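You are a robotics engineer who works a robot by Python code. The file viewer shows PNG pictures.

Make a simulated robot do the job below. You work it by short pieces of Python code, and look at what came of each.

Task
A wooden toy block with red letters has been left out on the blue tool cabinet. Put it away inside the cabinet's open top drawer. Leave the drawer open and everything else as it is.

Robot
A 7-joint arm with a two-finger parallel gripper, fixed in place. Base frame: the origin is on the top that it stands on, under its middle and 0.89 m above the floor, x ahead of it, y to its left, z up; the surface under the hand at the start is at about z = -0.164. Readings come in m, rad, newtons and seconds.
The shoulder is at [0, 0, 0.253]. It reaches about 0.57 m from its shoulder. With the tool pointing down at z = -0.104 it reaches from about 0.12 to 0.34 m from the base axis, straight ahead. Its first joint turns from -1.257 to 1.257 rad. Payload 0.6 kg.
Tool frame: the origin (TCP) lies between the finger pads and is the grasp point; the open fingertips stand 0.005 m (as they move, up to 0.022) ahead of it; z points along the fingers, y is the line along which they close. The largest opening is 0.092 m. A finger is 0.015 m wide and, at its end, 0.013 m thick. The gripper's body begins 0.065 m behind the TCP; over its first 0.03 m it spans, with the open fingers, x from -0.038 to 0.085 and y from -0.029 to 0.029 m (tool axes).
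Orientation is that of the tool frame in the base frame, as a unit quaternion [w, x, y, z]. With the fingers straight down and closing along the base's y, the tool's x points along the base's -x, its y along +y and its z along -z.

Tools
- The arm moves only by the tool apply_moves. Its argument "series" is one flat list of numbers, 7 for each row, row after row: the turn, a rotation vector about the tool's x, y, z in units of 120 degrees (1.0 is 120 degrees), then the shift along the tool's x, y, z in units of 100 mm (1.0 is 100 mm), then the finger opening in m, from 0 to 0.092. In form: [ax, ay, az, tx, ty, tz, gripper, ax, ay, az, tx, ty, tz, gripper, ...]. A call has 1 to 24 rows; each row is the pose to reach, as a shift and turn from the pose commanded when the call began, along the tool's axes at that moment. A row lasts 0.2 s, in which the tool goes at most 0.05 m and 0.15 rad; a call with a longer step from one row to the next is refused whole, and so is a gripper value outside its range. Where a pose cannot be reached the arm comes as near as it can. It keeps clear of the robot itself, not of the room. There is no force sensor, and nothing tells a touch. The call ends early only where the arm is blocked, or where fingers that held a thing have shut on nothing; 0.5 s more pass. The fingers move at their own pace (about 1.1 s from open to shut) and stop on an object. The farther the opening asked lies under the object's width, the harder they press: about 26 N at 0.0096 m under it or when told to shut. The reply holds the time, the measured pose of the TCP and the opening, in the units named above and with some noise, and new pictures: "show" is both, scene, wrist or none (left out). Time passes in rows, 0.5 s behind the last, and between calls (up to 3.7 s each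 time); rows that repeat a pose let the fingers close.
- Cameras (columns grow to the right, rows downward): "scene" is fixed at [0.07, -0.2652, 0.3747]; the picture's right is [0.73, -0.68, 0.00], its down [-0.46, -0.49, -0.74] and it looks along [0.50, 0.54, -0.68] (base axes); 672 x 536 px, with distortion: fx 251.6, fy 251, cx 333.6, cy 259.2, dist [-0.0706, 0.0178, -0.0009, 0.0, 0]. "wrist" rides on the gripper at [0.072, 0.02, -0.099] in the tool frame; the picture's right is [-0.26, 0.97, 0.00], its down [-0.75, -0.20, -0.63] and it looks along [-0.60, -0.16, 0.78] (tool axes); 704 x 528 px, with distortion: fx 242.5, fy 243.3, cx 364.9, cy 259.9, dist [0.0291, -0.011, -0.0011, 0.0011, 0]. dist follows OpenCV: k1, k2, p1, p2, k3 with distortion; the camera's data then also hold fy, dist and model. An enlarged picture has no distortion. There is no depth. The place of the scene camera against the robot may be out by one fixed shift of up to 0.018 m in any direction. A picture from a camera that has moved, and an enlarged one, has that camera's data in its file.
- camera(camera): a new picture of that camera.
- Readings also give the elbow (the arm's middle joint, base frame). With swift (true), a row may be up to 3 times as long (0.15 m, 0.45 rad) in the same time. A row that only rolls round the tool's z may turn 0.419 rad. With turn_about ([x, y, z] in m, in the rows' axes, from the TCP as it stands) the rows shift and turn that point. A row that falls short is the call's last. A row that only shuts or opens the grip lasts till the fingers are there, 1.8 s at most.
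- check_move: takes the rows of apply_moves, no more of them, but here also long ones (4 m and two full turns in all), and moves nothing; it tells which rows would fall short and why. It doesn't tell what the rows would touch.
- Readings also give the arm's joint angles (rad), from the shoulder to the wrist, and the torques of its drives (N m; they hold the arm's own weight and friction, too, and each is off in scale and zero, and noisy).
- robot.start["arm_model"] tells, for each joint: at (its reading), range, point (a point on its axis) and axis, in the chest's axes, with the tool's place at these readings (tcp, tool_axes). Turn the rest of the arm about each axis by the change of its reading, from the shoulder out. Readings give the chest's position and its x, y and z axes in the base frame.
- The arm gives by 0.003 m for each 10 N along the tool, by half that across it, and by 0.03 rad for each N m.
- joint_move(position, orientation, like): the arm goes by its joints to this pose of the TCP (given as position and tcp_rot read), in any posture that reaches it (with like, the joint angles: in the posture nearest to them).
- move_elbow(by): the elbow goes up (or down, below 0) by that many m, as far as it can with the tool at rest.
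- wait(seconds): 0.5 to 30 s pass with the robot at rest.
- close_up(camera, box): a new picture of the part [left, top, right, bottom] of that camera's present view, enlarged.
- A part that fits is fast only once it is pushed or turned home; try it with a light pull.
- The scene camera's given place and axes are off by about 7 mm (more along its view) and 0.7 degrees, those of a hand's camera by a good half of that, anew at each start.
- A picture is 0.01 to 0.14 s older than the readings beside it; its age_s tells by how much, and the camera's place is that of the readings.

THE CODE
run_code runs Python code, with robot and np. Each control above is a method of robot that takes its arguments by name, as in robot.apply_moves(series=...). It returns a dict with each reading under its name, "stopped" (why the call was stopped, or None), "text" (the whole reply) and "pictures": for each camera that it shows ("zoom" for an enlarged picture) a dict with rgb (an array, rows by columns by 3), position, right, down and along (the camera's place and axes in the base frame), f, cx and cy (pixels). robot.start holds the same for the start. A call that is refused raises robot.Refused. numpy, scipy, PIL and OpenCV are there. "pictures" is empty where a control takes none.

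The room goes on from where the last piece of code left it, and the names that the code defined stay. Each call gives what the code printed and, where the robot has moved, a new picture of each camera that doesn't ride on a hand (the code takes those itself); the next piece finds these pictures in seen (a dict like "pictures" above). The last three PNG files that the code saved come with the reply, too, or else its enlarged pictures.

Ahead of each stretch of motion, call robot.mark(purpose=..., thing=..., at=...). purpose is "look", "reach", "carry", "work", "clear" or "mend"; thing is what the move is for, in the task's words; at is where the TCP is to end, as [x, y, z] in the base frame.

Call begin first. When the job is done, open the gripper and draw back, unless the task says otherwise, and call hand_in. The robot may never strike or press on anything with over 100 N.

Request:
begin()

```text
The code runs in /workdir/runs/start0.
t: 0.0
position: [0.2276, 0.1007, 0.2853]
tcp_rot: [0.0, 0.0, 1.0, 0.0]
finger_gap: 0.092
joint angles: [-0.417, 0.202, 0.0, 1.306, -0.002, 1.634, 0.417]
joint torques: [0.0, -3.15, 0.01, -2.4, 0.02, 0.01, -0.01]
elbow: [0.0551, 0.022, 0.4342]
chest position: [0.0001, 0.0003, 0.2528]
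chest axes: [[1.0, 0.0002, 0.0], [-0.0002, 1.0, 0.0], [0.0, 0.0, 1.0]]
at 0 s; pictures: scene
```

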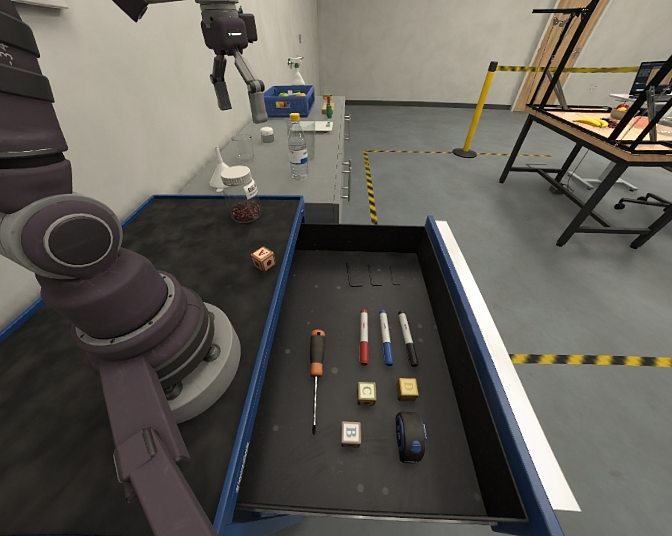

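```python
from PIL import Image
print(robot.start.keys())
print(robot.start['arm_model'])
r=robot.camera(camera='wrist')
w=r['pictures']['wrist']
print({k:v for k,v in w.items() if k!='rgb'})
Image.fromarray(w['rgb']).save('w0.png')
s=robot.start['pictures']['scene']
print({k:v for k,v in s.items() if k!='rgb'})
z=robot.close_up(camera='scene',box=[210,200,322,290])['pictures']['zoom']
print({k:v for k,v in z.items() if k!='rgb'})
Image.fromarray(z['rgb']).save('z0.png')
z1=robot.close_up(camera='scene',box=[180,180,600,530])['pictures']['zoom']
Image.fromarray(z1['rgb']).save('z1.png')
```

```text
dict_keys(['stopped', 'text', 't', 'position', 'tcp_rot', 'finger_gap', 'joint angles', 'joint torques', 'elbow', 'chest position', 'chest axes', 'pictures', 'arm_model'])
{'at': [-0.41644, 0.20246, 0.00035, 1.30568, -0.00087, 1.63328, 0.41731], 'range': [[-1.20428, 1.20428], [-1.46608, 2.05949], [-2.56563, 2.56563], [0.03491, 2.56563], [-1.46608, 1.46608], [-2.00713, 2.00713], [-3.00197, 3.00197]], 'point': [[0.0, 0.0, -0.103], [0.0, 0.0, 0.0], [0.0105, 0.0046, 0.0559], [0.0552, 0.0244, 0.1816], [0.1843, 0.0816, 0.2131], [0.2273, 0.1006, 0.216], [0.2273, 0.1006, 0.158]], 'axis': [[0.0, 0.0, -1.0], [-0.4045, 0.9145, 0.0], [0.1839, 0.0814, 0.9796], [-0.4048, 0.9144, 0.0001], [0.0572, 0.0254, -0.998], [-0.4056, 0.914, 0.0], [0.0001, 0.0, -1.0]], 'slides': [False, False, False, False, False, False, False], 'tcp': [0.2273, 0.1006, 0.032], 'tool_axes': [[-1.0, -0.0003, -0.0001], [-0.0003, 1.0, 0.0], [0.0001, 0.0, -1.0]]}
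{'position': array([0.1548, 0.1202, 0.3832]), 'right': array([ 2.609e-01,  9.654e-01, -2.000e-04]), 'down': array([ 0.7526, -0.2033,  0.6264]), 'along': array([ 0.6047, -0.1636, -0.7795]), 'f': 242.5, 'cx': 364.9, 'cy': 259.9, 'fy': 243.3, 'dist': array([ 0.0291, -0.011 , -0.0011,  0.0011,  0.    ]), 'model': 'radial', 'age_s': 0.045}
{'position': array([ 0.07  , -0.2652,  0.3747]), 'right': array([ 0.7305, -0.6829,  0.    ]), 'down': array([-0.4625, -0.4947, -0.7358]), 'along': array([ 0.5025,  0.5375, -0.6772]), 'f': 251.6, 'cx': 333.6, 'cy': 259.2, 'fy': 251.0, 'dist': array([-0.0706,  0.0178, -0.0009,  0.    ,  0.    ]), 'model': 'radial', 'age_s': 0.037}
{'position': array([ 0.07  , -0.2652,  0.3747]), 'right': array([ 0.7305, -0.6829,  0.    ]), 'down': array([-0.4625, -0.4947, -0.7358]), 'along': array([ 0.5025,  0.5375, -0.6772]), 'f': 1472.1, 'cx': 738.9, 'cy': 353.4, 'age_s': 0.037}
at 0 s; pictures: w0.png, z0.png, z1.png
```

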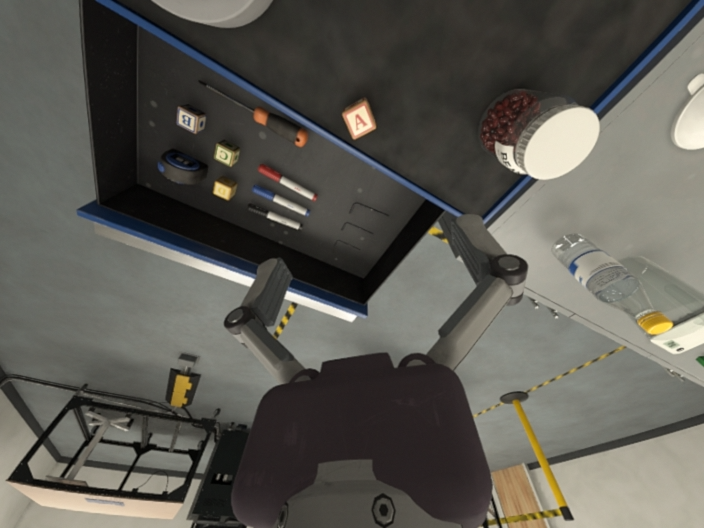

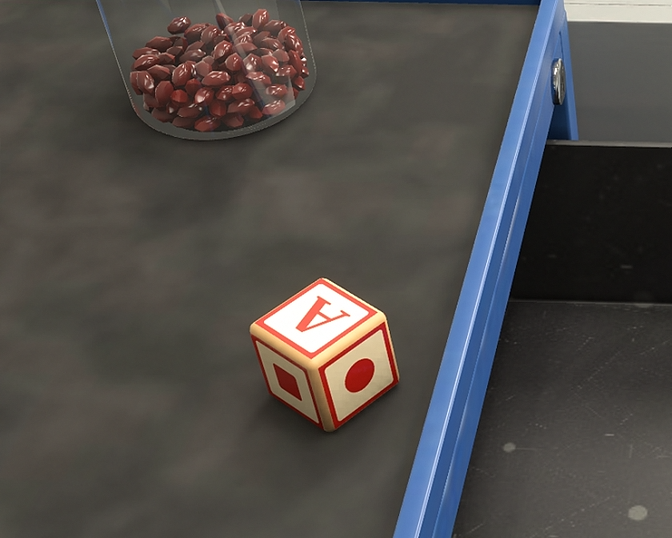

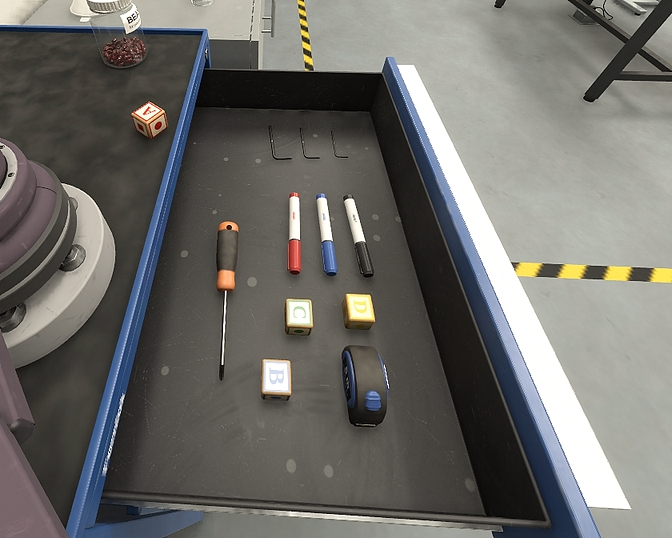

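```python
zw=robot.close_up(camera='wrist',box=[300,75,420,165])['pictures']['zoom']
Image.fromarray(zw['rgb']).save('zw.png')
print({k:v for k,v in zw.items() if k!='rgb'},zw['rgb'].shape)
zw1=robot.close_up(camera='wrist',box=[220,110,500,320])['pictures']['zoom']
Image.fromarray(zw1['rgb']).save('zw1.png')
z2=robot.close_up(camera='scene',box=[270,190,470,350])['pictures']['zoom']
Image.fromarray(z2['rgb']).save('z2.png')
```

```text
{'position': array([0.1548, 0.1202, 0.3832]), 'right': array([ 2.609e-01,  9.654e-01, -2.000e-04]), 'down': array([ 0.7526, -0.2033,  0.6264]), 'along': array([ 0.6047, -0.1636, -0.7795]), 'f': 1431.4, 'cx': 380.9, 'cy': 1075.3, 'age_s': 0.045} (525, 704, 3)
at 0 s; pictures: zw.png, zw1.png, z2.png
```

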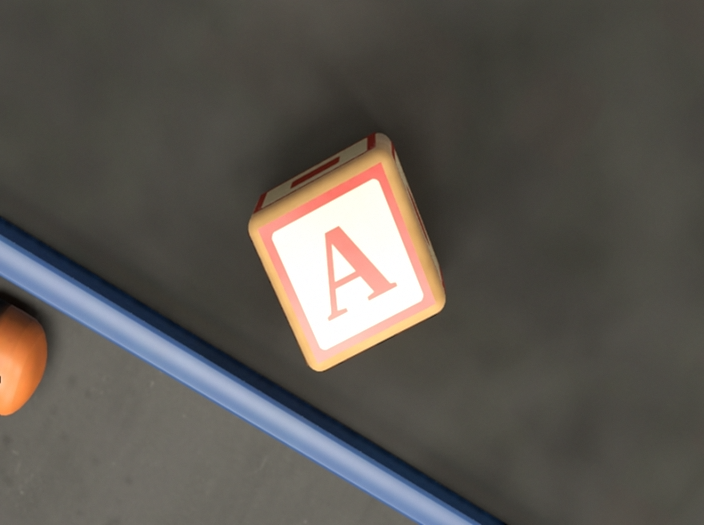

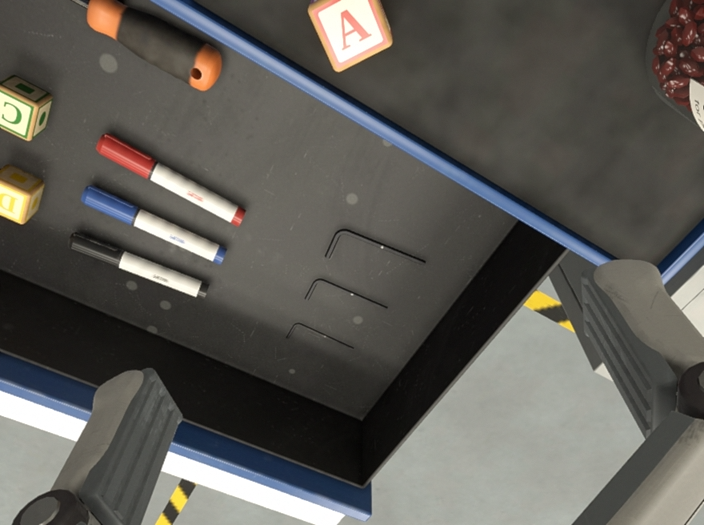

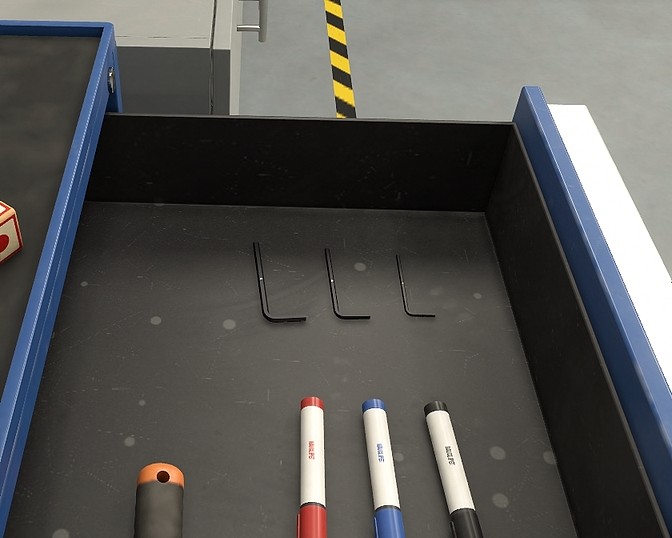

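```python
import cv2
def ray(p,u,v):
    fy=p.get('fy',p['f'])
    if 'dist' in p:
        K=np.array([[p['f'],0,p['cx']],[0,fy,p['cy']],[0,0,1]])
        x,y=cv2.undistortPoints(np.array([[[u,v]]],float),K,np.array(p['dist']))[0,0]
    else:
        x,y=(u-p['cx'])/p['f'],(v-p['cy'])/fy
    d=np.array(p['right'])*x+np.array(p['down'])*y+np.array(p['along'])
    return np.array(p['position']),d/np.linalg.norm(d)
def onz(p,u,v,zz):
    o,d=ray(p,u,v); return o+d*(zz-o[2])/d[2]
def tri(*obs):
    A=np.zeros((3,3));b=np.zeros(3);rs=[]
    for p,u,v in obs:
        o,d=ray(p,u,v);M=np.eye(3)-np.outer(d,d);A+=M;b+=M@o;rs.append((o,M))
    X=np.linalg.solve(A,b)
    return X,[np.linalg.norm(M@(X-o)) for o,M in rs]
def proj(p,X):
    d=np.array(X)-p['position'];c=np.array([d@p['right'],d@p['down'],d@p['along']])
    fy=p.get('fy',p['f'])
    K=np.array([[p['f'],0,p['cx']],[0,fy,p['cy']],[0,0,1]])
    return cv2.projectPoints(c[None],np.zeros(3),np.zeros(3),K,np.array(p.get('dist',np.zeros(5))))[0][0,0]
np.set_printoptions(precision=4,suppress=True)
# white face corners: A apex is toward scene's left-bottom?
sc=[(262,323),(322,283),(371,311),(312,353)]
wc=[(270,232),(379,177),(425,296),(322,352)]
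for k in range(4):
    print(k,[tri((z,*sc[i]),(zw,*wc[(i+k)%4])) for i in range(4)])
print('drawer')
for n,a,b in [('hex1 end',(256,243),(425,262)),('hex1 short',(305,320),(327,257)),('hex2',(328,249),(387,308)),('hex3',(399,256),(353,348)),('hex3s',(435,316),(287,338)),('dot',(229,324),(352,199)),('floorcorner',(485,211),(362,419)),('topcorner',(514,123),(363,486)),('redend',(312,399),(243,217)),('screwhole',(162,476),(198,73))]:
    print(n,tri((z2,*a),(zw1,*b)))
```

```text
0 [(array([0.1947, 0.0876, 0.0711]), [np.float64(0.0015809977194688966), np.float64(0.0015809977194689178)]), (array([0.2074, 0.1048, 0.0623]), [np.float64(0.017146765657296854), np.float64(0.01714676565729683)]), (array([0.2298, 0.1096, 0.0353]), [np.float64(0.01223142468250114), np.float64(0.012231424682501208)]), (array([0.2155, 0.0904, 0.0476]), [np.float64(0.004751152403252174), np.float64(0.004751152403252263)])]
1 [(array([0.1976, 0.1083, 0.0537]), [np.float64(0.005851878517567689), np.float64(0.005851878517567654)]), (array([0.2213, 0.1116, 0.0543]), [np.float64(0.007005487481927029), np.float64(0.007005487481927041)]), (array([0.2257, 0.0882, 0.054 ]), [np.float64(0.006846794960759838), np.float64(0.006846794960759752)]), (array([0.2015, 0.0845, 0.0534]), [np.float64(0.006350959403417978), np.float64(0.006350959403417988)])]
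2 [(array([0.2108, 0.1142, 0.0481]), [np.float64(0.004736428366394744), np.float64(0.004736428366394788)]), (array([0.2177, 0.0911, 0.0715]), [np.float64(0.0021880841704039135), np.float64(0.0021880841704039456)]), (array([0.211 , 0.0815, 0.0621]), [np.float64(0.017482636818330212), np.float64(0.017482636818330163)]), (array([0.2049, 0.106 , 0.0345]), [np.float64(0.011164640163060818), np.float64(0.011164640163060856)])]
3 [(array([0.2074, 0.0929, 0.0669]), [np.float64(0.008976052484940574), np.float64(0.008976052484940579)]), (array([0.2043, 0.0851, 0.0778]), [np.float64(0.012373651479643345), np.float64(0.01237365147964339)]), (array([0.2145, 0.1019, 0.0455]), [np.float64(0.022808337315230208), np.float64(0.02280833731523018)]), (array([0.2194, 0.1128, 0.0268]), [np.float64(2.8489533957612986e-05), np.float64(2.8489533957612718e-05)])]
drawer
hex1 end (array([ 0.4524,  0.0989, -0.1335]), [np.float64(0.010800475660384735), np.float64(0.01080047566038478)])
hex1 short (array([ 0.4227,  0.0103, -0.138 ]), [np.float64(0.008476192906001183), np.float64(0.008476192906001089)])
hex2 (array([ 0.4952,  0.0512, -0.1362]), [np.float64(0.011032281177031082), np.float64(0.011032281177031051)])
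hex3 (array([ 0.5365,  0.0036, -0.1388]), [np.float64(0.010996173865475868), np.float64(0.010996173865475883)])
hex3s (array([ 0.5043, -0.0596, -0.1397]), [np.float64(0.009293735700507457), np.float64(0.00929373570050748)])
dot (array([ 0.3731,  0.0493, -0.1365]), [np.float64(0.00875197364240521), np.float64(0.008751973642405216)])
floorcorner (array([ 0.6409, -0.0152, -0.1385]), [np.float64(0.012615886419916485), np.float64(0.012615886419916336)])
topcorner (array([ 0.6475, -0.0155, -0.042 ]), [np.float64(0.012032987185244034), np.float64(0.012032987185243928)])
redend (array([ 0.3619, -0.0492, -0.1295]), [np.float64(0.009694540115688953), np.float64(0.009694540115689045)])
screwhole (array([ 0.2365, -0.0304, -0.1109]), [np.float64(0.006717755045023221), np.float64(0.006717755045023233)])
at 0 s; pictures: none, as the robot has not moved
```

```python
from scipy.optimize import least_squares
from scipy.spatial.transform import Rotation as Rot
for h in (0.03,0.035,0.04):
    P=np.array([onz(zw,*c,h) for c in [(246,217),(392,141),(450,306),(313,377)]])
    print(h,P.mean(0),np.linalg.norm(P-np.roll(P,1,0),axis=1))
    P=np.array([onz(zw,*c,h) for c in wc]);d=P-np.roll(P,1,0)
    print('  ',P.mean(0),np.linalg.norm(d,axis=1),np.degrees(np.arctan2(d[:,1],d[:,0])))
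zg=robot.close_up(camera='scene',box=[170,10,320,130])['pictures']['zoom']
Image.fromarray(zg['rgb']).save('zg.png')
for X in ([0.2276,0.1007+0.046,0.2803],[0.2276,0.1007-0.046,0.2803]):print(proj(zg,X))
zb=robot.close_up(camera='scene',box=[50,250,280,434])['pictures']['zoom']
Image.fromarray(zb['rgb']).save('zb.png')
zw2=robot.close_up(camera='wrist',box=[60,0,340,210])['pictures']['zoom']
Image.fromarray(zw2['rgb']).save('zw2.png')
```

```text
0.03 [0.2084 0.0987 0.03  ] [0.0342 0.034  0.0333 0.034 ]
   [0.2088 0.0983 0.03  ] [0.0258 0.0255 0.0245 0.0256] [-170.9372   98.1541    9.2185  -79.0253]
0.035 [0.2076 0.099  0.035 ] [0.0337 0.0335 0.0329 0.0335]
   [0.208  0.0987 0.035 ] [0.0254 0.0251 0.0242 0.0252] [-170.9372   98.1541    9.2185  -79.0253]
0.04 [0.2069 0.0993 0.04  ] [0.0333 0.033  0.0324 0.033 ]
   [0.2073 0.099  0.04  ] [0.0251 0.0248 0.0238 0.0249] [-170.9372   98.1541    9.2185  -79.0253]
[255.5747 492.7715]
[383.4641 548.0223]
at 0 s; pictures: zg.png, zb.png, zw2.png
```

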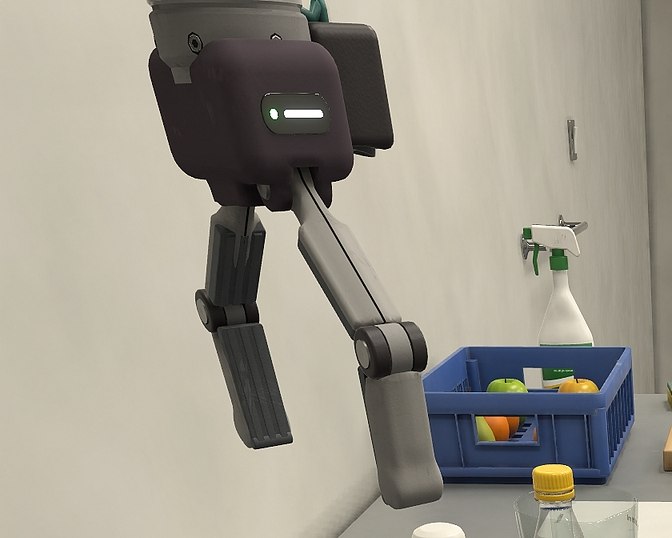

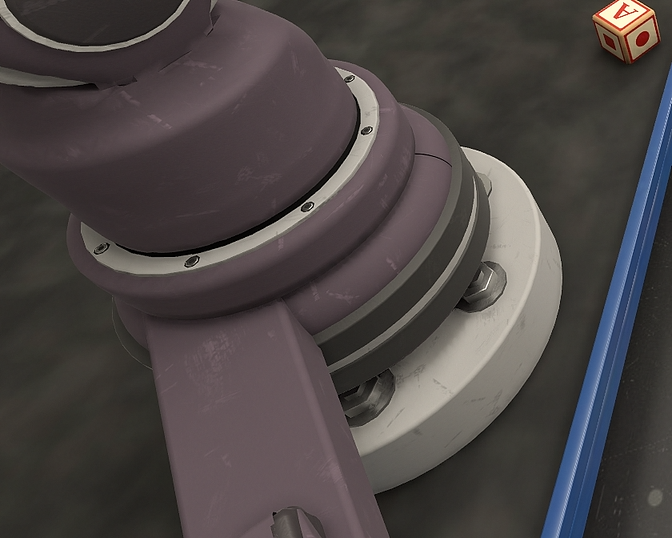

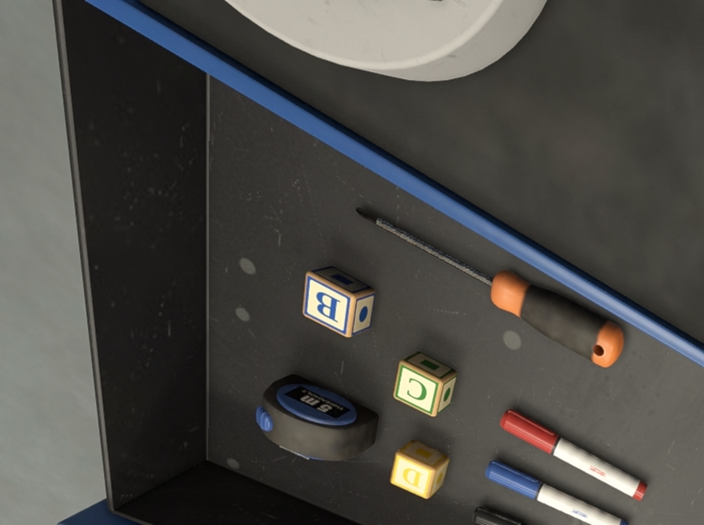

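```python
def adj(p,t,rv):
    q=dict(p);R=Rot.from_rotvec(rv).as_matrix()
    q['position']=np.array(p['position'])+t
    for k in('right','down','along'):q[k]=R@np.array(p[k])
    return q
pairs=[('blk%d'%i,z,sc[i],zw,wc[(i+1)%4]) for i in range(4)]
pairs+=[(n,z2,a,zw1,b) for n,a,b in [('hex1 end',(256,243),(425,262)),('hex1 short',(305,320),(327,257)),('hex2',(328,249),(387,308)),('hex3',(399,256),(353,348)),('hex3s',(435,316),(287,338)),('dot',(229,324),(352,199)),('floorcorner',(485,211),(362,419)),('topcorner',(514,123),(363,486)),('screwhole',(162,476),(198,73)),('dot2',(359,267),(358,320)),('dot3',(497,453),(166,304))]]
pairs+=[(n,z1,a,zw2,b) for n,a,b in [('dA',(291,466),(247,266)),('dB',(328,471),(242,314)),('dC',(470,484),(233,464)),('dD',(252,282),(512,340)),('B',(276,376),(326,305)),('C',(299,313),(417,385))]]
tips=[([0.2276,0.1467,0.2803],(272,445)),([0.2276,0.0447,0.2803],(418,503))]
def res(x):
    r=list(x[:3]/0.012)+list(x[3:6]/0.008)+list(x[6:9]/0.0025)+list(x[9:12]/0.005)
    for n,pa,a,pb,b in pairs:
        o1,d1=ray(adj(pa,x[:3],x[3:6]),*a);o2,d2=ray(adj(pb,x[6:9],x[9:12]),*b)
        nn=np.cross(d1,d2);r.append((o1-o2)@nn/np.linalg.norm(nn)/0.001)
    for X,uv in tips:r+=list((proj(adj(zg,x[:3],x[3:6]),X)-uv)/6)
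    return np.array(r)
sol=least_squares(res,np.zeros(12),x_scale=0.01);x=sol.x;print(x,sol.fun)
for n,pa,a,pb,b in pairs:print(n,tri((adj(pa,x[:3],x[3:6]),*a),(adj(pb,x[6:9],x[9:12]),*b))[0])
```

```text
[-0.0016  0.0084 -0.0113 -0.008   0.009   0.0091  0.0001 -0.0005  0.001
  0.0026 -0.0035 -0.0029] [-0.1362  0.698  -0.939  -1.0034  1.1242  1.137   0.0326 -0.1825  0.3877
  0.5219 -0.6988 -0.5789  0.5869 -0.6085 -0.1662 -0.2983 -0.8448  2.085
 -0.8624 -0.5055  1.4164  0.7049 -1.9876 -0.6983  0.1576  1.6905  0.3912
 -0.219   0.2109  0.839   0.3379 -0.1852 -2.3083 -0.4228 -0.1925  0.3769
  0.0749]
blk0 [0.1942 0.1097 0.0425]
blk1 [0.2182 0.1133 0.0432]
blk2 [0.2224 0.0892 0.044 ]
blk3 [0.198  0.0853 0.0434]
hex1 end [ 0.4487  0.1014 -0.1424]
hex1 short [ 0.4177  0.0122 -0.1438]
hex2 [ 0.4901  0.0534 -0.1427]
hex3 [ 0.5298  0.006  -0.1432]
hex3s [ 0.497  -0.0569 -0.1424]
dot [ 0.3691  0.0511 -0.1445]
floorcorner [ 0.6317 -0.0122 -0.1412]
topcorner [ 0.6363 -0.0123 -0.0439]
screwhole [ 0.2322 -0.0296 -0.1165]
dot2 [ 0.4954  0.0212 -0.1435]
dot3 [ 0.4263 -0.1617 -0.1445]
dA [ 0.1145 -0.2664 -0.1437]
dB [ 0.1395 -0.2942 -0.1427]
dC [ 0.2355 -0.3947 -0.141 ]
dD [ 0.2114 -0.1032 -0.1454]
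B [ 0.1518 -0.2062 -0.1107]
C [ 0.2186 -0.1794 -0.1147]
at 0 s; pictures: none, as the robot has not moved
```

```python
W=adj(w,x[6:9],x[9:12]);S=adj(s,x[:3],x[3:6])
k=1.035
tS=(W['position']+k*(S['position']-W['position']))-s['position'];print(tS)
def SA(p):return adj(p,tS,x[3:6])
def WA(p):return adj(p,x[6:9],x[9:12])
def projN(p,X):
    d=X-p['position'];c=np.stack([d@p['right'],d@p['down'],d@p['along']],-1)
    K=np.array([[p['f'],0,p['cx']],[0,p.get('fy',p['f']),p['cy']],[0,0,1]])
    return cv2.projectPoints(c.reshape(-1,3),np.zeros(3),np.zeros(3),K,np.array(p.get('dist',np.zeros(5))))[0].reshape(X.shape[:-1]+(2,))
def ortho(p,zz):
    xs=np.arange(0,0.7,0.001);ys=np.arange(0.25,-0.45,-0.001)
    X,Y=np.meshgrid(xs,ys);uv=projN(p,np.stack([X,Y,np.full_like(X,zz)],-1)).astype(np.float32)
    return cv2.remap(p['rgb'],uv[...,0],uv[...,1],cv2.INTER_LINEAR)
def px(X):return (int(round(X[0]*1000)),int(round((0.25-X[1])*1000)))
im=ortho(SA(z1),-0.162).copy()
for h in (0,0.01,0.02):
    a=onz(WA(zw),0,276,h);b=onz(WA(zw),418,524,h);c=onz(WA(zw),0,216,h);d=onz(WA(zw),503,524,h)
    print(h,'outer',a,b,np.degrees(np.arctan2(*(b-a)[[1,0]])),'inner',c,d)
    print('  scene inner top',onz(SA(z),393,537,h),onz(SA(z),540,5,h))
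a=onz(WA(zw),0,276,0.01);b=onz(WA(zw),418,524,0.01);u=(b-a)/np.linalg.norm(b-a)
cv2.line(im,px(a-0.4*u),px(a+0.4*u),(0,255,255),1)
for rr in (0.28,0.3,0.32,0.34):cv2.circle(im,px([0,0]),int(rr*1000),(0,255,0),1)
for g in np.arange(0,0.7,0.1):
    for h in np.arange(-0.4,0.25,0.1):
        cv2.circle(im,px([g,h]),2,(255,255,0),-1);cv2.putText(im,'%.1f,%.1f'%(g,h),px([g,h]),0,0.35,(255,255,0))
Image.fromarray(im).save('ortho.png')
```

```text
[-0.0047 -0.0048 -0.012 ]
0 outer [0.195  0.0162 0.    ] [0.2773 0.0977 0.    ] 44.7131048383832 inner [0.1837 0.0215 0.    ] [0.2832 0.1193 0.    ]
  scene inner top [0.187  0.0254 0.    ] [0.4198 0.2578 0.    ]
0.01 outer [0.194  0.0189 0.01  ] [0.2741 0.0983 0.01  ] 44.71310483838319 inner [0.1829 0.024  0.01  ] [0.2799 0.1193 0.01  ]
  scene inner top [0.1836 0.0173 0.01  ] [0.41   0.2432 0.01  ]
0.02 outer [0.1929 0.0216 0.02  ] [0.2709 0.0988 0.02  ] 44.71310483838319 inner [0.1822 0.0266 0.02  ] [0.2766 0.1193 0.02  ]
  scene inner top [0.1803 0.0092 0.02  ] [0.4002 0.2287 0.02  ]
at 0 s; pictures: ortho.png
```

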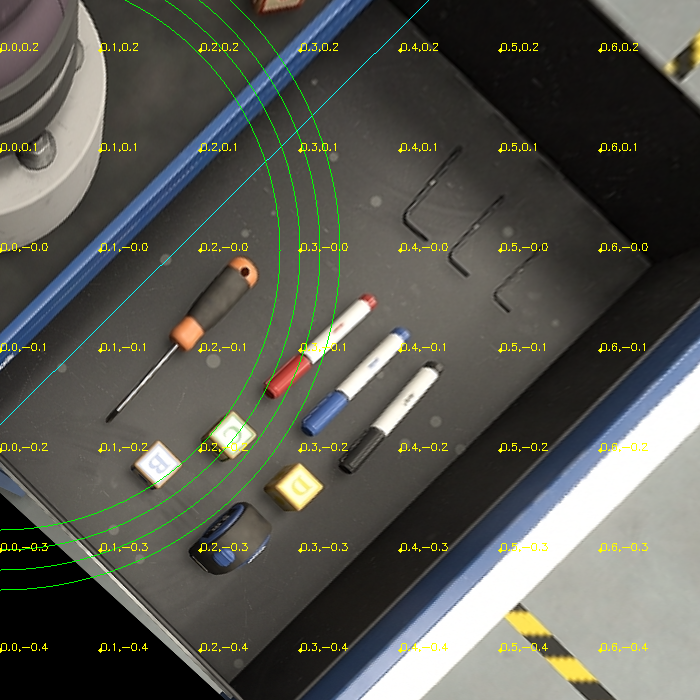

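```python
from scipy.interpolate import CubicSpline,PchipInterpolator
R0=np.diag([-1.,1,-1])
def Ry(deg):return Rot.from_euler('z',deg,degrees=True).as_matrix()@R0
cmd={'p':np.array([0.2274,0.1006,0.2851]),'yaw':0.0,'g':0.092}
def rows(poses,c=None):
    c=c or cmd;Rc=Ry(c['yaw']);out=[]
    for p,yaw,g in poses:
        out+=list(Rot.from_matrix(Rc.T@Ry(yaw)).as_rotvec()/np.radians(120))+list(Rc.T@(np.array(p)-c['p'])/0.1)+[g]
    return [float(v) for v in out]
def ease(n):
    t=np.arange(1,n+1)/n;return t*t*(3-2*t)
def line(p,yaw,g,n):
    return [(cmd['p']+e*(np.array(p)-cmd['p']),cmd['yaw']+e*(yaw-cmd['yaw']),cmd['g']+e*(g-cmd['g'])) for e in ease(n)]
def go(poses,show='wrist'):
    r=robot.apply_moves(series=rows(poses),show=show)
    print(r['text'])
    if not r['stopped']:cmd.update(p=np.array(poses[-1][0]),yaw=poses[-1][1],g=poses[-1][2])
    return r
c=robot.check_move(series=rows([([0.209,0.0985,0.10],9.3,0.06),([0.209,0.0985,0.027],9.3,0.06),([0.209,0.0985,0.08],9.3,0.03),([0.305,-0.02,0.07],45,0.03),([0.305,-0.02,-0.05],45,0.03),([0.305,-0.02,-0.14],45,0.03)]))
print(c['text'])
```

```text
every row is in reach
at 0 s; pictures: scene
```

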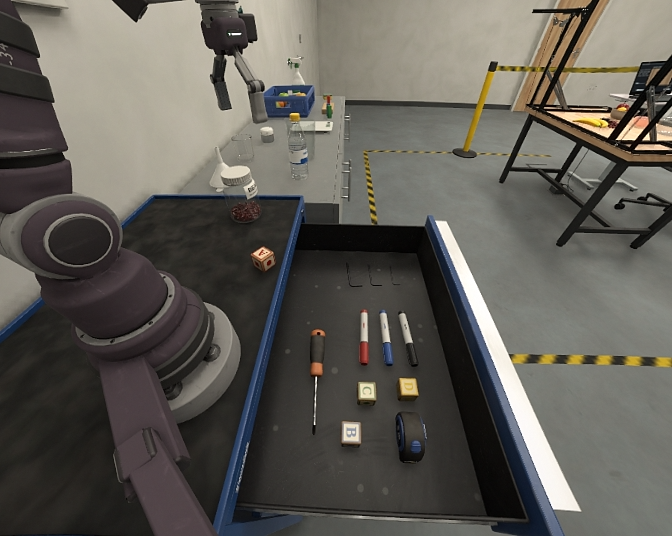

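```python
robot.mark(purpose='reach',thing='wooden toy block with red letters',at=[0.209,0.0985,0.028])
r1=go(line([0.209,0.0985,0.085],9.3,0.058,8))
w1=r1['pictures']['wrist'];Image.fromarray(w1['rgb']).save('w1.png')
u,v=proj(w1,[0.209,0.0985,0.025]);print(u,v)
zw3=robot.close_up(camera='wrist',box=[int(u-100),int(v-65),int(u+100),int(v+85)])['pictures']['zoom']
Image.fromarray(zw3['rgb']).save('zw3.png')
z3=robot.close_up(camera='scene',box=[190,170,340,290])['pictures']['zoom']
Image.fromarray(z3['rgb']).save('z3.png')
```

```text
t: 2.1
position: [0.2074, 0.1018, 0.085]
tcp_rot: [0.001, -0.081, 0.997, 0.0]
finger_gap: 0.0591
joint angles: [-0.457, 0.459, 0.0, 2.084, 0.0, 0.6, 0.297]
joint torques: [-0.19, -3.14, 0.1, -1.4, 0.03, -0.04, -0.02]
elbow: [0.0945, 0.0476, 0.4156]
joints allow a turn about the tool's z of: [2.793, -3.316]
chest position: [0.0001, 0.0003, 0.2528]
chest axes: [[1.0, 0.0, 0.0], [0.0, 1.0, 0.0], [0.0, 0.0, 1.0]]
363.1442290008407 205.33621136410767
at 2 s; pictures: scene, w1.png, zw3.png, z3.png
```

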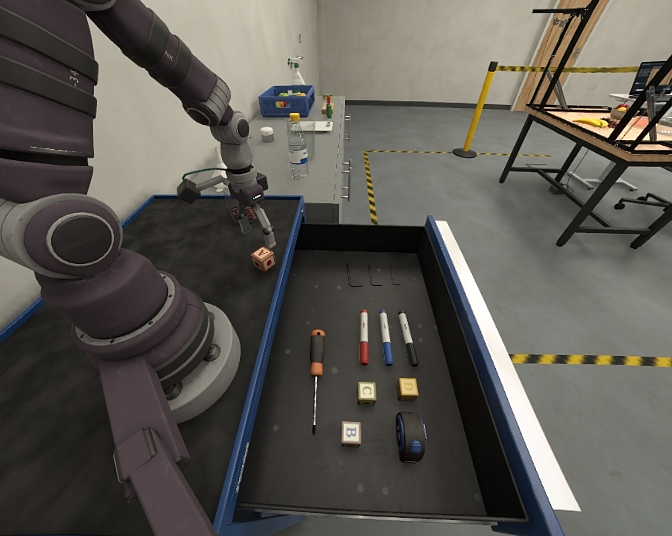

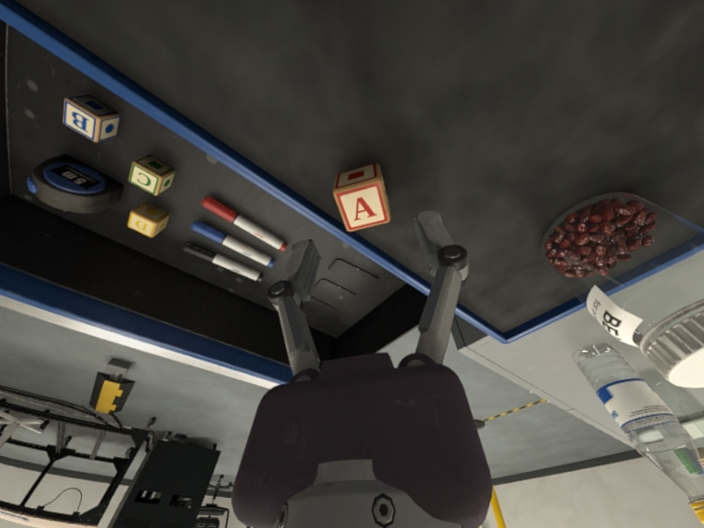

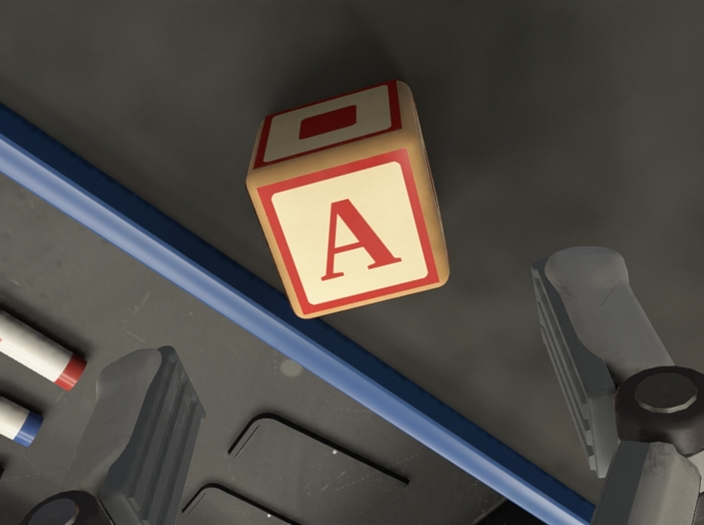

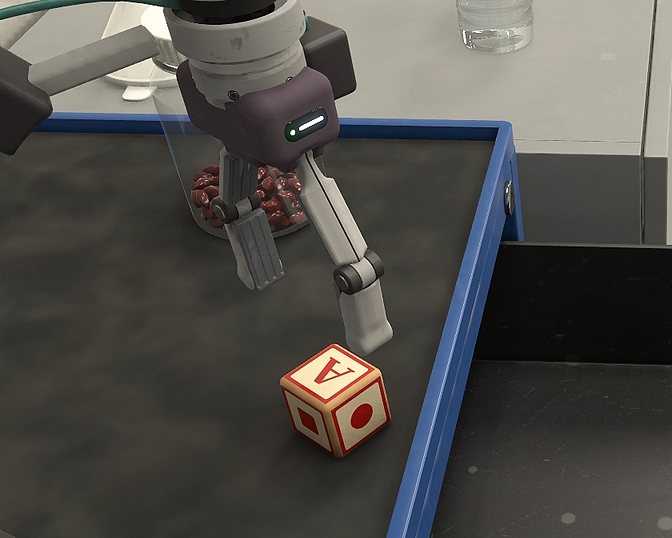

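```python
rr=robot.camera(camera='wrist');print(rr['text'])
print(w1['position'],zw3['position'],rr['pictures']['wrist']['position'])
wc3=[(269.5,195),(399,160),(428.5,275.5),(309,306)]
P=[]
for a,b in zip(wc,wc3):
    X,e=tri((zw,*a),(zw3,*b));print(X,e);P.append(X)
P=np.array(P);d=P-np.roll(P,1,0);print(P.mean(0),np.linalg.norm(d,axis=1),np.degrees(np.arctan2(d[:,1],d[:,0])))
for n,a,b in [('hex1end',(425,262),(408,482)),('hex1s',(327,257),(230,453)),('dot',(352,199),(291,368)),('redend',(243,217),(78,373))]:print(n,tri((zw1,*a),(zw3,*b)))
zw4=robot.close_up(camera='wrist',box=[10,60,290,270])['pictures']['zoom']
Image.fromarray(zw4['rgb']).save('zw4.png')
```

```text
taken
[0.1319 0.1082 0.1839] [0.1319 0.1082 0.1839] [0.1319 0.1082 0.1839]
[0.1981 0.0838 0.0305] [np.float64(3.11240270083322e-05), np.float64(3.1124027008356145e-05)]
[0.1948 0.1088 0.0282] [np.float64(5.945692770246405e-05), np.float64(5.945692770244461e-05)]
[0.2188 0.1129 0.03  ] [np.float64(1.5442352169024308e-06), np.float64(1.5442352168931865e-06)]
[0.2238 0.0877 0.0293] [np.float64(1.7288038151267354e-05), np.float64(1.728803815125054e-05)]
[0.2089 0.0983 0.0295] [0.026  0.0254 0.0244 0.0257] [-171.3557   97.6228    9.5734  -78.7621]
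hex1end (array([ 0.4591,  0.1005, -0.1674]), [np.float64(8.882203705388845e-05), np.float64(8.882203705389089e-05)])
hex1s (array([ 0.428 ,  0.0065, -0.1675]), [np.float64(0.0006557244773765563), np.float64(0.0006557244773765919)])
dot (array([ 0.3775,  0.0472, -0.1703]), [np.float64(0.0002361013095441499), np.float64(0.00023610130954416326)])
redend (array([ 0.3642, -0.0566, -0.1622]), [np.float64(0.0006820459637342858), np.float64(0.0006820459637343283)])
at 2 s; pictures: zw4.png
```

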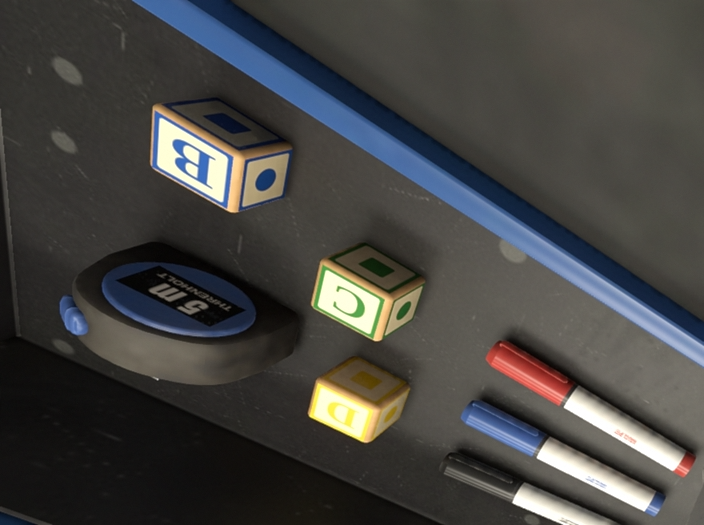

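```python
def plane(p,a,b):
    o,d1=ray(p,*a);_,d2=ray(p,*b);n=np.cross(d1,d2);n/=np.linalg.norm(n);return n,n@o
def ln(A,B,xx=0.23):
    M=np.array([A[0],B[0],[1,0,0]]);return np.linalg.solve(M,[A[1],B[1],xx])
print('inner foot',ln(plane(zw,(0,216),(503,524)),plane(zw3,(0,102),(593,500))))
print('outer',ln(plane(zw,(0,276),(418,524)),plane(zw3,(0,171),(531,524))))
print('inner top',ln(plane(zw,(0,236),(474,524)),plane(zw3,(0,134),(584,524))))
for n,a,b in [('dA',(247,266),(67,70)),('dB',(242,314),(63,140)),('dD',(512,340),(513,250)),('B',(326,305),(193,160)),('C',(417,385),(348,302))]:print(n,tri((zw2,*a),(zw4,*b)))
# fingertips in the tool frame, on the planes y=+-gap/2
Rm=Rot.from_quat(np.roll(r1['tcp_rot'],-1)).as_matrix();pm=np.array(r1['position'])
for uv,yy in [((168,346),-0.0295),((205,414),-0.0295),((532,264),0.0295),((541,335),0.0295)]:
    o,d=ray(zw3,*uv);o=Rm.T@(o-pm);d=Rm.T@d;print(uv,[o+d*(zz-o[2])/d[2] for zz in (0.014,0.018)])
print({k:v for k,v in c.items() if k!='pictures'})
```

```text
inner foot [ 0.23    0.0658 -0.0076]
outer [0.23   0.0543 0.0059]
inner top [0.23   0.0641 0.0036]
dA (array([ 0.1111, -0.2852, -0.1675]), [np.float64(0.0006643397335746778), np.float64(0.000664339733574657)])
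dB (array([ 0.1373, -0.3152, -0.1677]), [np.float64(0.0007837632070951588), np.float64(0.0007837632070951656)])
dD (array([ 0.2124, -0.1135, -0.1681]), [np.float64(0.00027205800723034706), np.float64(0.0002720580072302976)])
B (array([ 0.1503, -0.2238, -0.136 ]), [np.float64(0.000356884391700623), np.float64(0.0003568843917005728)])
C (array([ 0.2179, -0.1848, -0.1239]), [np.float64(0.0002557659377991058), np.float64(0.00025576593779909107)])
(168, 346) [array([ 0.0086, -0.0308,  0.014 ]), array([ 0.0063, -0.0326,  0.018 ])]
(205, 414) [array([-0.0058, -0.0303,  0.014 ]), array([-0.0086, -0.032 ,  0.018 ])]
(532, 264) [array([0.0079, 0.0267, 0.014 ]), array([0.0056, 0.027 , 0.018 ])]
(541, 335) [array([-0.0049,  0.0263,  0.014 ]), array([-0.0076,  0.0266,  0.018 ])]
{'stopped': None, 'text': 'every row is in reach', 'every row is in reach': ''}
at 2 s; pictures: none, as the robot has not moved
```

```python
robot.mark(purpose='reach',thing='wooden toy block with red letters',at=[0.209,0.0995,0.029])
r2=go(line([0.2097,0.0978,0.029],9.3,0.054,4))
zw5=robot.close_up(camera='wrist',box=[265,180,465,330])['pictures']['zoom']
Image.fromarray(zw5['rgb']).save('zw5.png')
z5=robot.close_up(camera='scene',box=[190,180,340,300])['pictures']['zoom']
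Image.fromarray(z5['rgb']).save('z5.png')
```

```text
t: 3.3
position: [0.2083, 0.0993, 0.0296]
tcp_rot: [0.0, -0.081, 0.997, -0.001]
finger_gap: 0.0545
joint angles: [-0.447, 0.707, -0.003, 2.063, -0.002, 0.374, 0.283]
joint torques: [0.18, -3.3, -0.05, -0.97, -0.02, -0.03, -0.03]
elbow: [0.1261, 0.0614, 0.3827]
joints allow a turn about the tool's z of: [2.793, -3.316]
chest position: [0.0001, 0.0003, 0.2528]
chest axes: [[1.0, 0.0, 0.0], [0.0, 1.0, 0.0], [0.0, 0.0, 1.0]]
at 3 s; pictures: scene, zw5.png, z5.png
```

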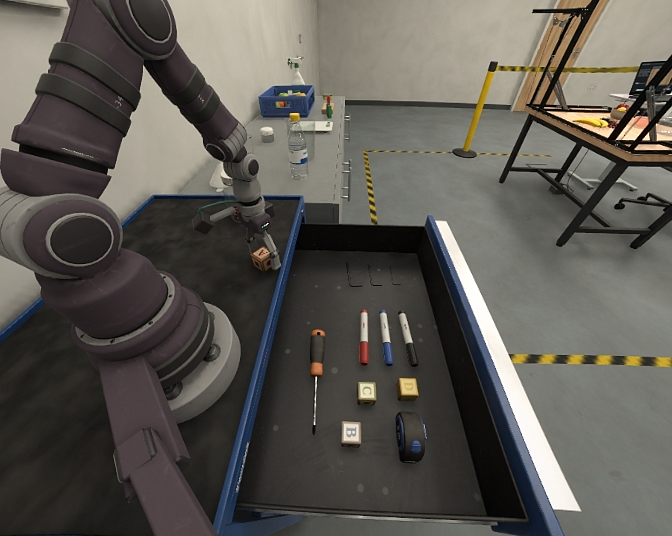

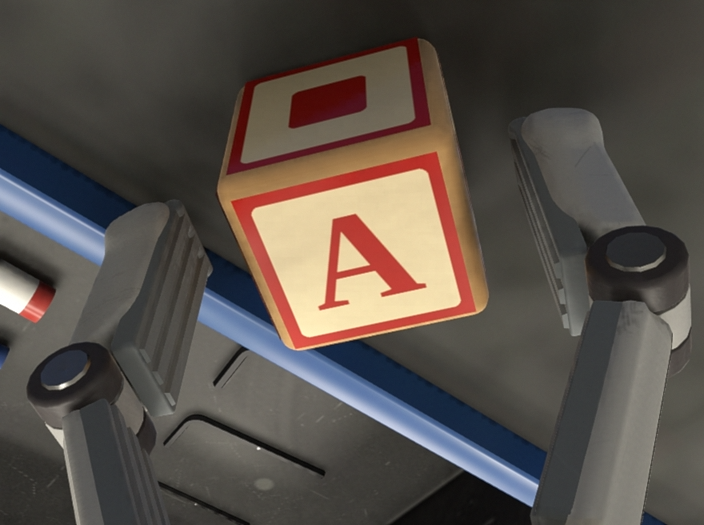

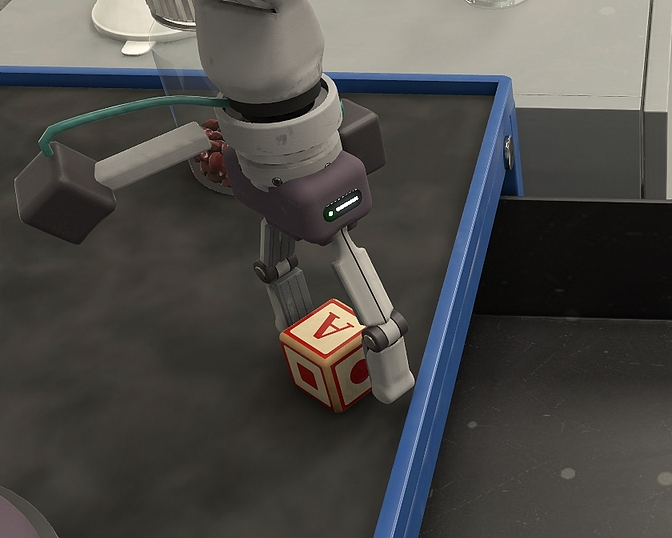

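```python
r3=go([(cmd['p'].copy(),9.3,0.022)])
zw6=robot.close_up(camera='wrist',box=[265,180,465,330])['pictures']['zoom']
Image.fromarray(zw6['rgb']).save('zw6.png')
wc5=[(250,208),(428,167),(461,305),(304,338)]
for a,b,c_ in zip(wc,wc3,wc5):print(tri((zw,*a),(zw3,*b),(zw5,*c_)))
```

```text
t: 4.5
position: [0.2082, 0.0992, 0.0295]
tcp_rot: [0.0, -0.081, 0.997, -0.001]
finger_gap: 0.0342
joint angles: [-0.447, 0.707, -0.003, 2.063, -0.002, 0.372, 0.284]
joint torques: [0.05, -3.57, 0.02, -1.23, -0.04, -0.04, -0.02]
elbow: [0.1261, 0.0614, 0.3827]
joints allow a turn about the tool's z of: [2.793, -3.316]
chest position: [0.0001, 0.0003, 0.2528]
chest axes: [[1.0, 0.0, 0.0], [0.0, 1.0, 0.0], [0.0, 0.0, 1.0]]
(array([0.1986, 0.0841, 0.0289]), [np.float64(0.0005715695959094606), np.float64(0.0005837587392818527), np.float64(0.0010556772274651076)])
(array([0.1946, 0.1093, 0.0288]), [np.float64(0.00038310450506368494), np.float64(0.0005082991883495937), np.float64(0.0008779274099619444)])
(array([0.2188, 0.1132, 0.0297]), [np.float64(0.0003412534457578165), np.float64(0.0003477060586178345), np.float64(0.0006801277361756896)])
(array([0.2241, 0.0881, 0.0284]), [np.float64(0.0005025673286307954), np.float64(0.0005696334102239434), np.float64(0.0010306050830831501)])
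at 5 s; pictures: scene, zw6.png
```

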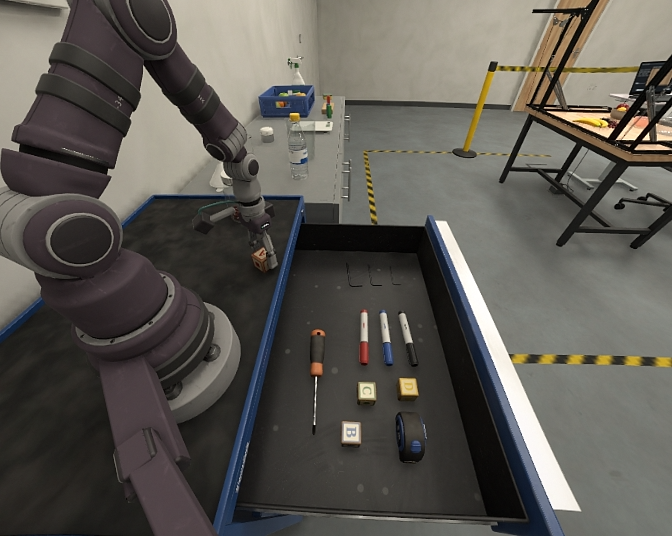

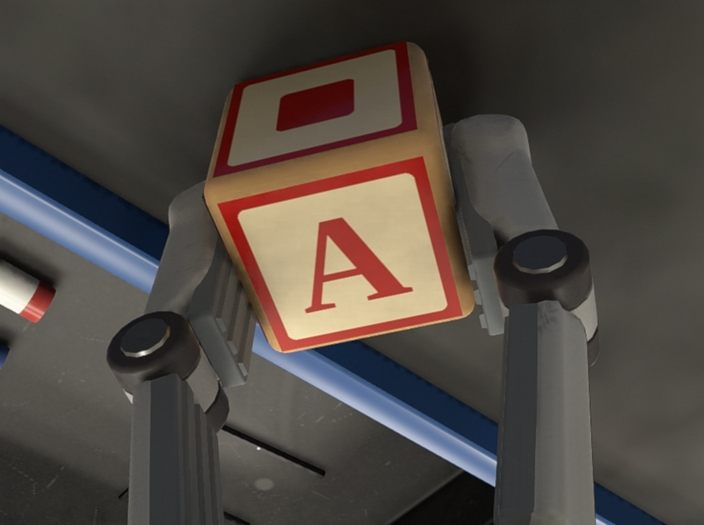

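```python
wp=np.array([cmd['p'],[0.213,0.094,0.060],[0.245,0.055,0.078],[0.290,-0.002,0.048],[0.305,-0.02,-0.02],[0.305,-0.02,-0.112]])
sl=np.r_[0,np.cumsum(np.linalg.norm(np.diff(wp,axis=0),axis=1))];L=sl[-1];sl/=L
f=PchipInterpolator(sl,wp);fy_=PchipInterpolator(sl,[9.3,10.5,24,40,45,45])
poses=[(f(e),float(fy_(e)),0.022) for e in ease(15)]
for p_ in poses:print(p_)
print(robot.check_move(series=rows(poses))['text'])
robot.mark(purpose='carry',thing='wooden toy block with red letters',at=[0.305,-0.02,-0.134])
r4=go(poses)
w4=r4['pictures']['wrist'];Image.fromarray(w4['rgb']).save('w4.png')
z6=robot.close_up(camera='scene',box=[270,250,420,370])['pictures']['zoom']
Image.fromarray(z6['rgb']).save('z6.png')
zw7=robot.close_up(camera='wrist',box=[205,130,525,370])['pictures']['zoom']
Image.fromarray(zw7['rgb']).save('zw7.png')
```

```text
(array([0.2098, 0.0977, 0.0341]), 9.327932588137827, 0.022)
(array([0.2107, 0.0966, 0.0475]), 9.6639572403017, 0.022)
(array([0.2136, 0.0933, 0.0614]), 10.716991597948022, 0.022)
(array([0.2257, 0.0787, 0.0722]), 15.921574218482311, 0.022)
(array([0.245 , 0.0551, 0.078 ]), 23.98410219189888, 0.022)
(array([0.2644, 0.0304, 0.072 ]), 31.157671576094042, 0.022)
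(array([0.2835, 0.0061, 0.0569]), 37.79764397997171, 0.022)
(array([ 0.295 , -0.008 ,  0.0363]), 41.68079814484758, 0.022)
(array([ 0.3029, -0.0174,  0.0043]), 44.292693418489655, 0.022)
(array([ 0.305 , -0.02  , -0.0269]), 45.0, 0.022)
(array([ 0.305 , -0.02  , -0.0539]), 45.0, 0.022)
(array([ 0.305 , -0.02  , -0.0773]), 45.0, 0.022)
(array([ 0.305 , -0.02  , -0.0957]), 45.0, 0.022)
(array([ 0.305 , -0.02  , -0.1077]), 45.0, 0.022)
(array([ 0.305, -0.02 , -0.112]), 45.0, 0.022)
every row is in reach
t: 7.9
position: [0.3057, -0.0191, -0.1124]
tcp_rot: [0.001, -0.383, 0.924, 0.0]
finger_gap: 0.0342
joint angles: [-0.003, 1.627, -0.183, 0.974, -0.213, 0.527, -0.663]
joint torques: [-0.09, -4.59, -0.27, -1.64, 0.06, -0.06, -0.01]
elbow: [0.188, -0.005, 0.2202]
joints allow a turn about the tool's z of: [5.76, -4.014]
chest position: [0.0001, 0.0003, 0.2528]
chest axes: [[1.0, 0.0, 0.0], [0.0, 1.0, 0.0], [0.0, 0.0, 1.0]]
at 8 s; pictures: scene, w4.png, z6.png, zw7.png
```

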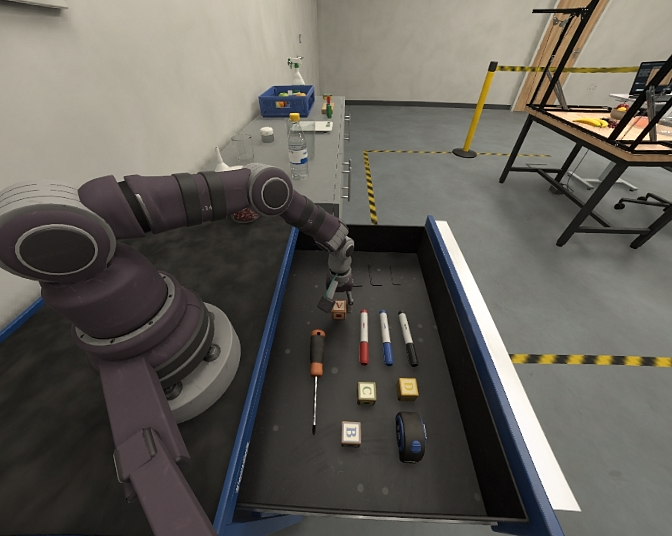

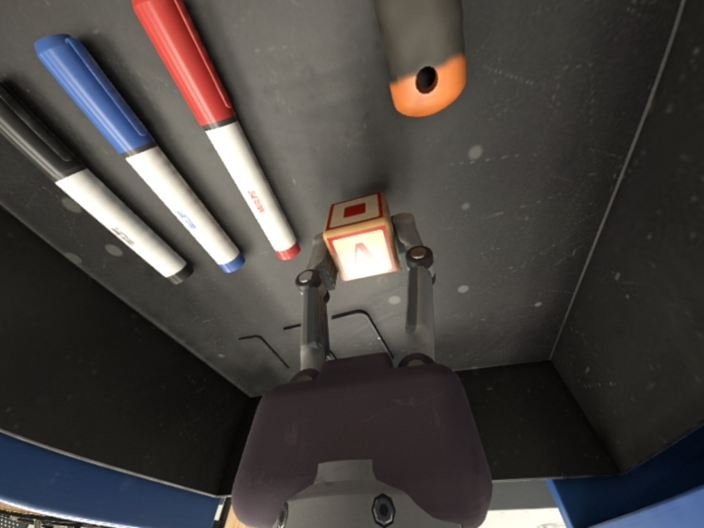

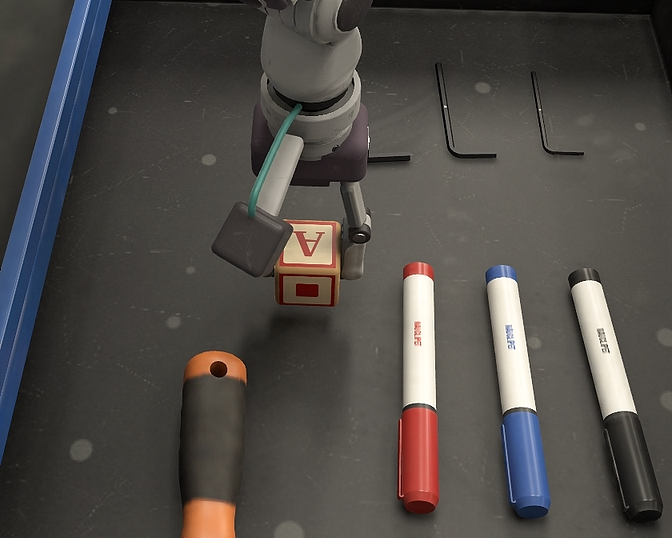

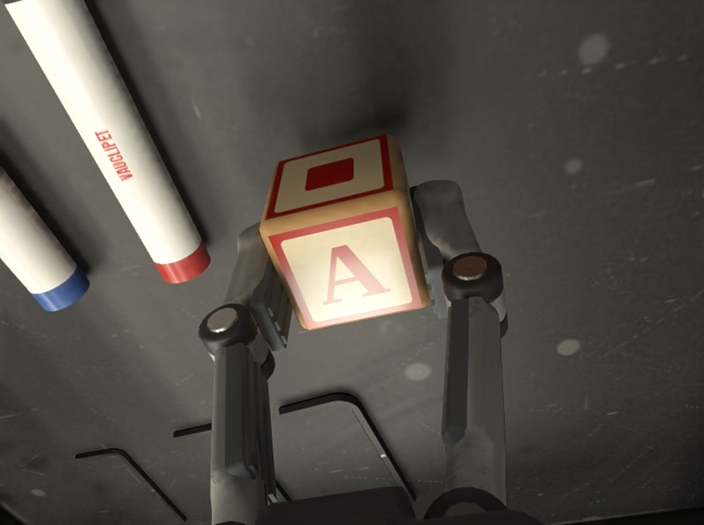

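```python
print('dot',tri((zw1,352,199),(zw3,291,368),(zw7,418,372)))
print('dot3',tri((zw1,166,304),(w4,113,251)))
print('dot4',tri((zw1,132,286),(w4,72,204)))
print('dot5',tri((SA(z6),174,322),(zw7,594,49)))
print('hex',tri((zw1,327,257),(zw7,280,409)),tri((zw1,287,338),(zw7,76,456)))
# block top in this view, from its known face size
for h in (-0.110,-0.113,-0.116):
    P=np.array([onz(zw7,*c_,h) for c_ in [(280,241),(391,216),(412,302),(313,322)]]);print(h,P.mean(0),np.linalg.norm(P-np.roll(P,1,0),axis=1))
```

```text
dot (array([ 0.3733,  0.0486, -0.1634]), [np.float64(0.0013547410352439534), np.float64(0.0006690265494805216), np.float64(0.0010293215632656068)])
dot3 (array([ 0.4354, -0.17  , -0.165 ]), [np.float64(0.0020152690543741294), np.float64(0.0020152690543741316)])
dot4 (array([ 0.4104, -0.198 , -0.1725]), [np.float64(0.0022542562667107156), np.float64(0.0022542562667106974)])
dot5 (array([ 0.245 ,  0.0164, -0.1615]), [np.float64(0.0006330871171647347), np.float64(0.0006330871171647475)])
hex (array([ 0.4247,  0.0094, -0.1635]), [np.float64(0.0018233685303753466), np.float64(0.0018233685303754557)]) (array([ 0.5083, -0.0617, -0.1644]), [np.float64(0.002222500339892115), np.float64(0.002222500339892161)])
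-0.11 [ 0.3056 -0.021  -0.11  ] [0.0244 0.0243 0.0242 0.0243]
-0.113 [ 0.3076 -0.0198 -0.113 ] [0.0251 0.025  0.025  0.0251]
-0.116 [ 0.3096 -0.0187 -0.116 ] [0.0259 0.0258 0.0257 0.0259]
at 8 s; pictures: none, as the robot has not moved
```

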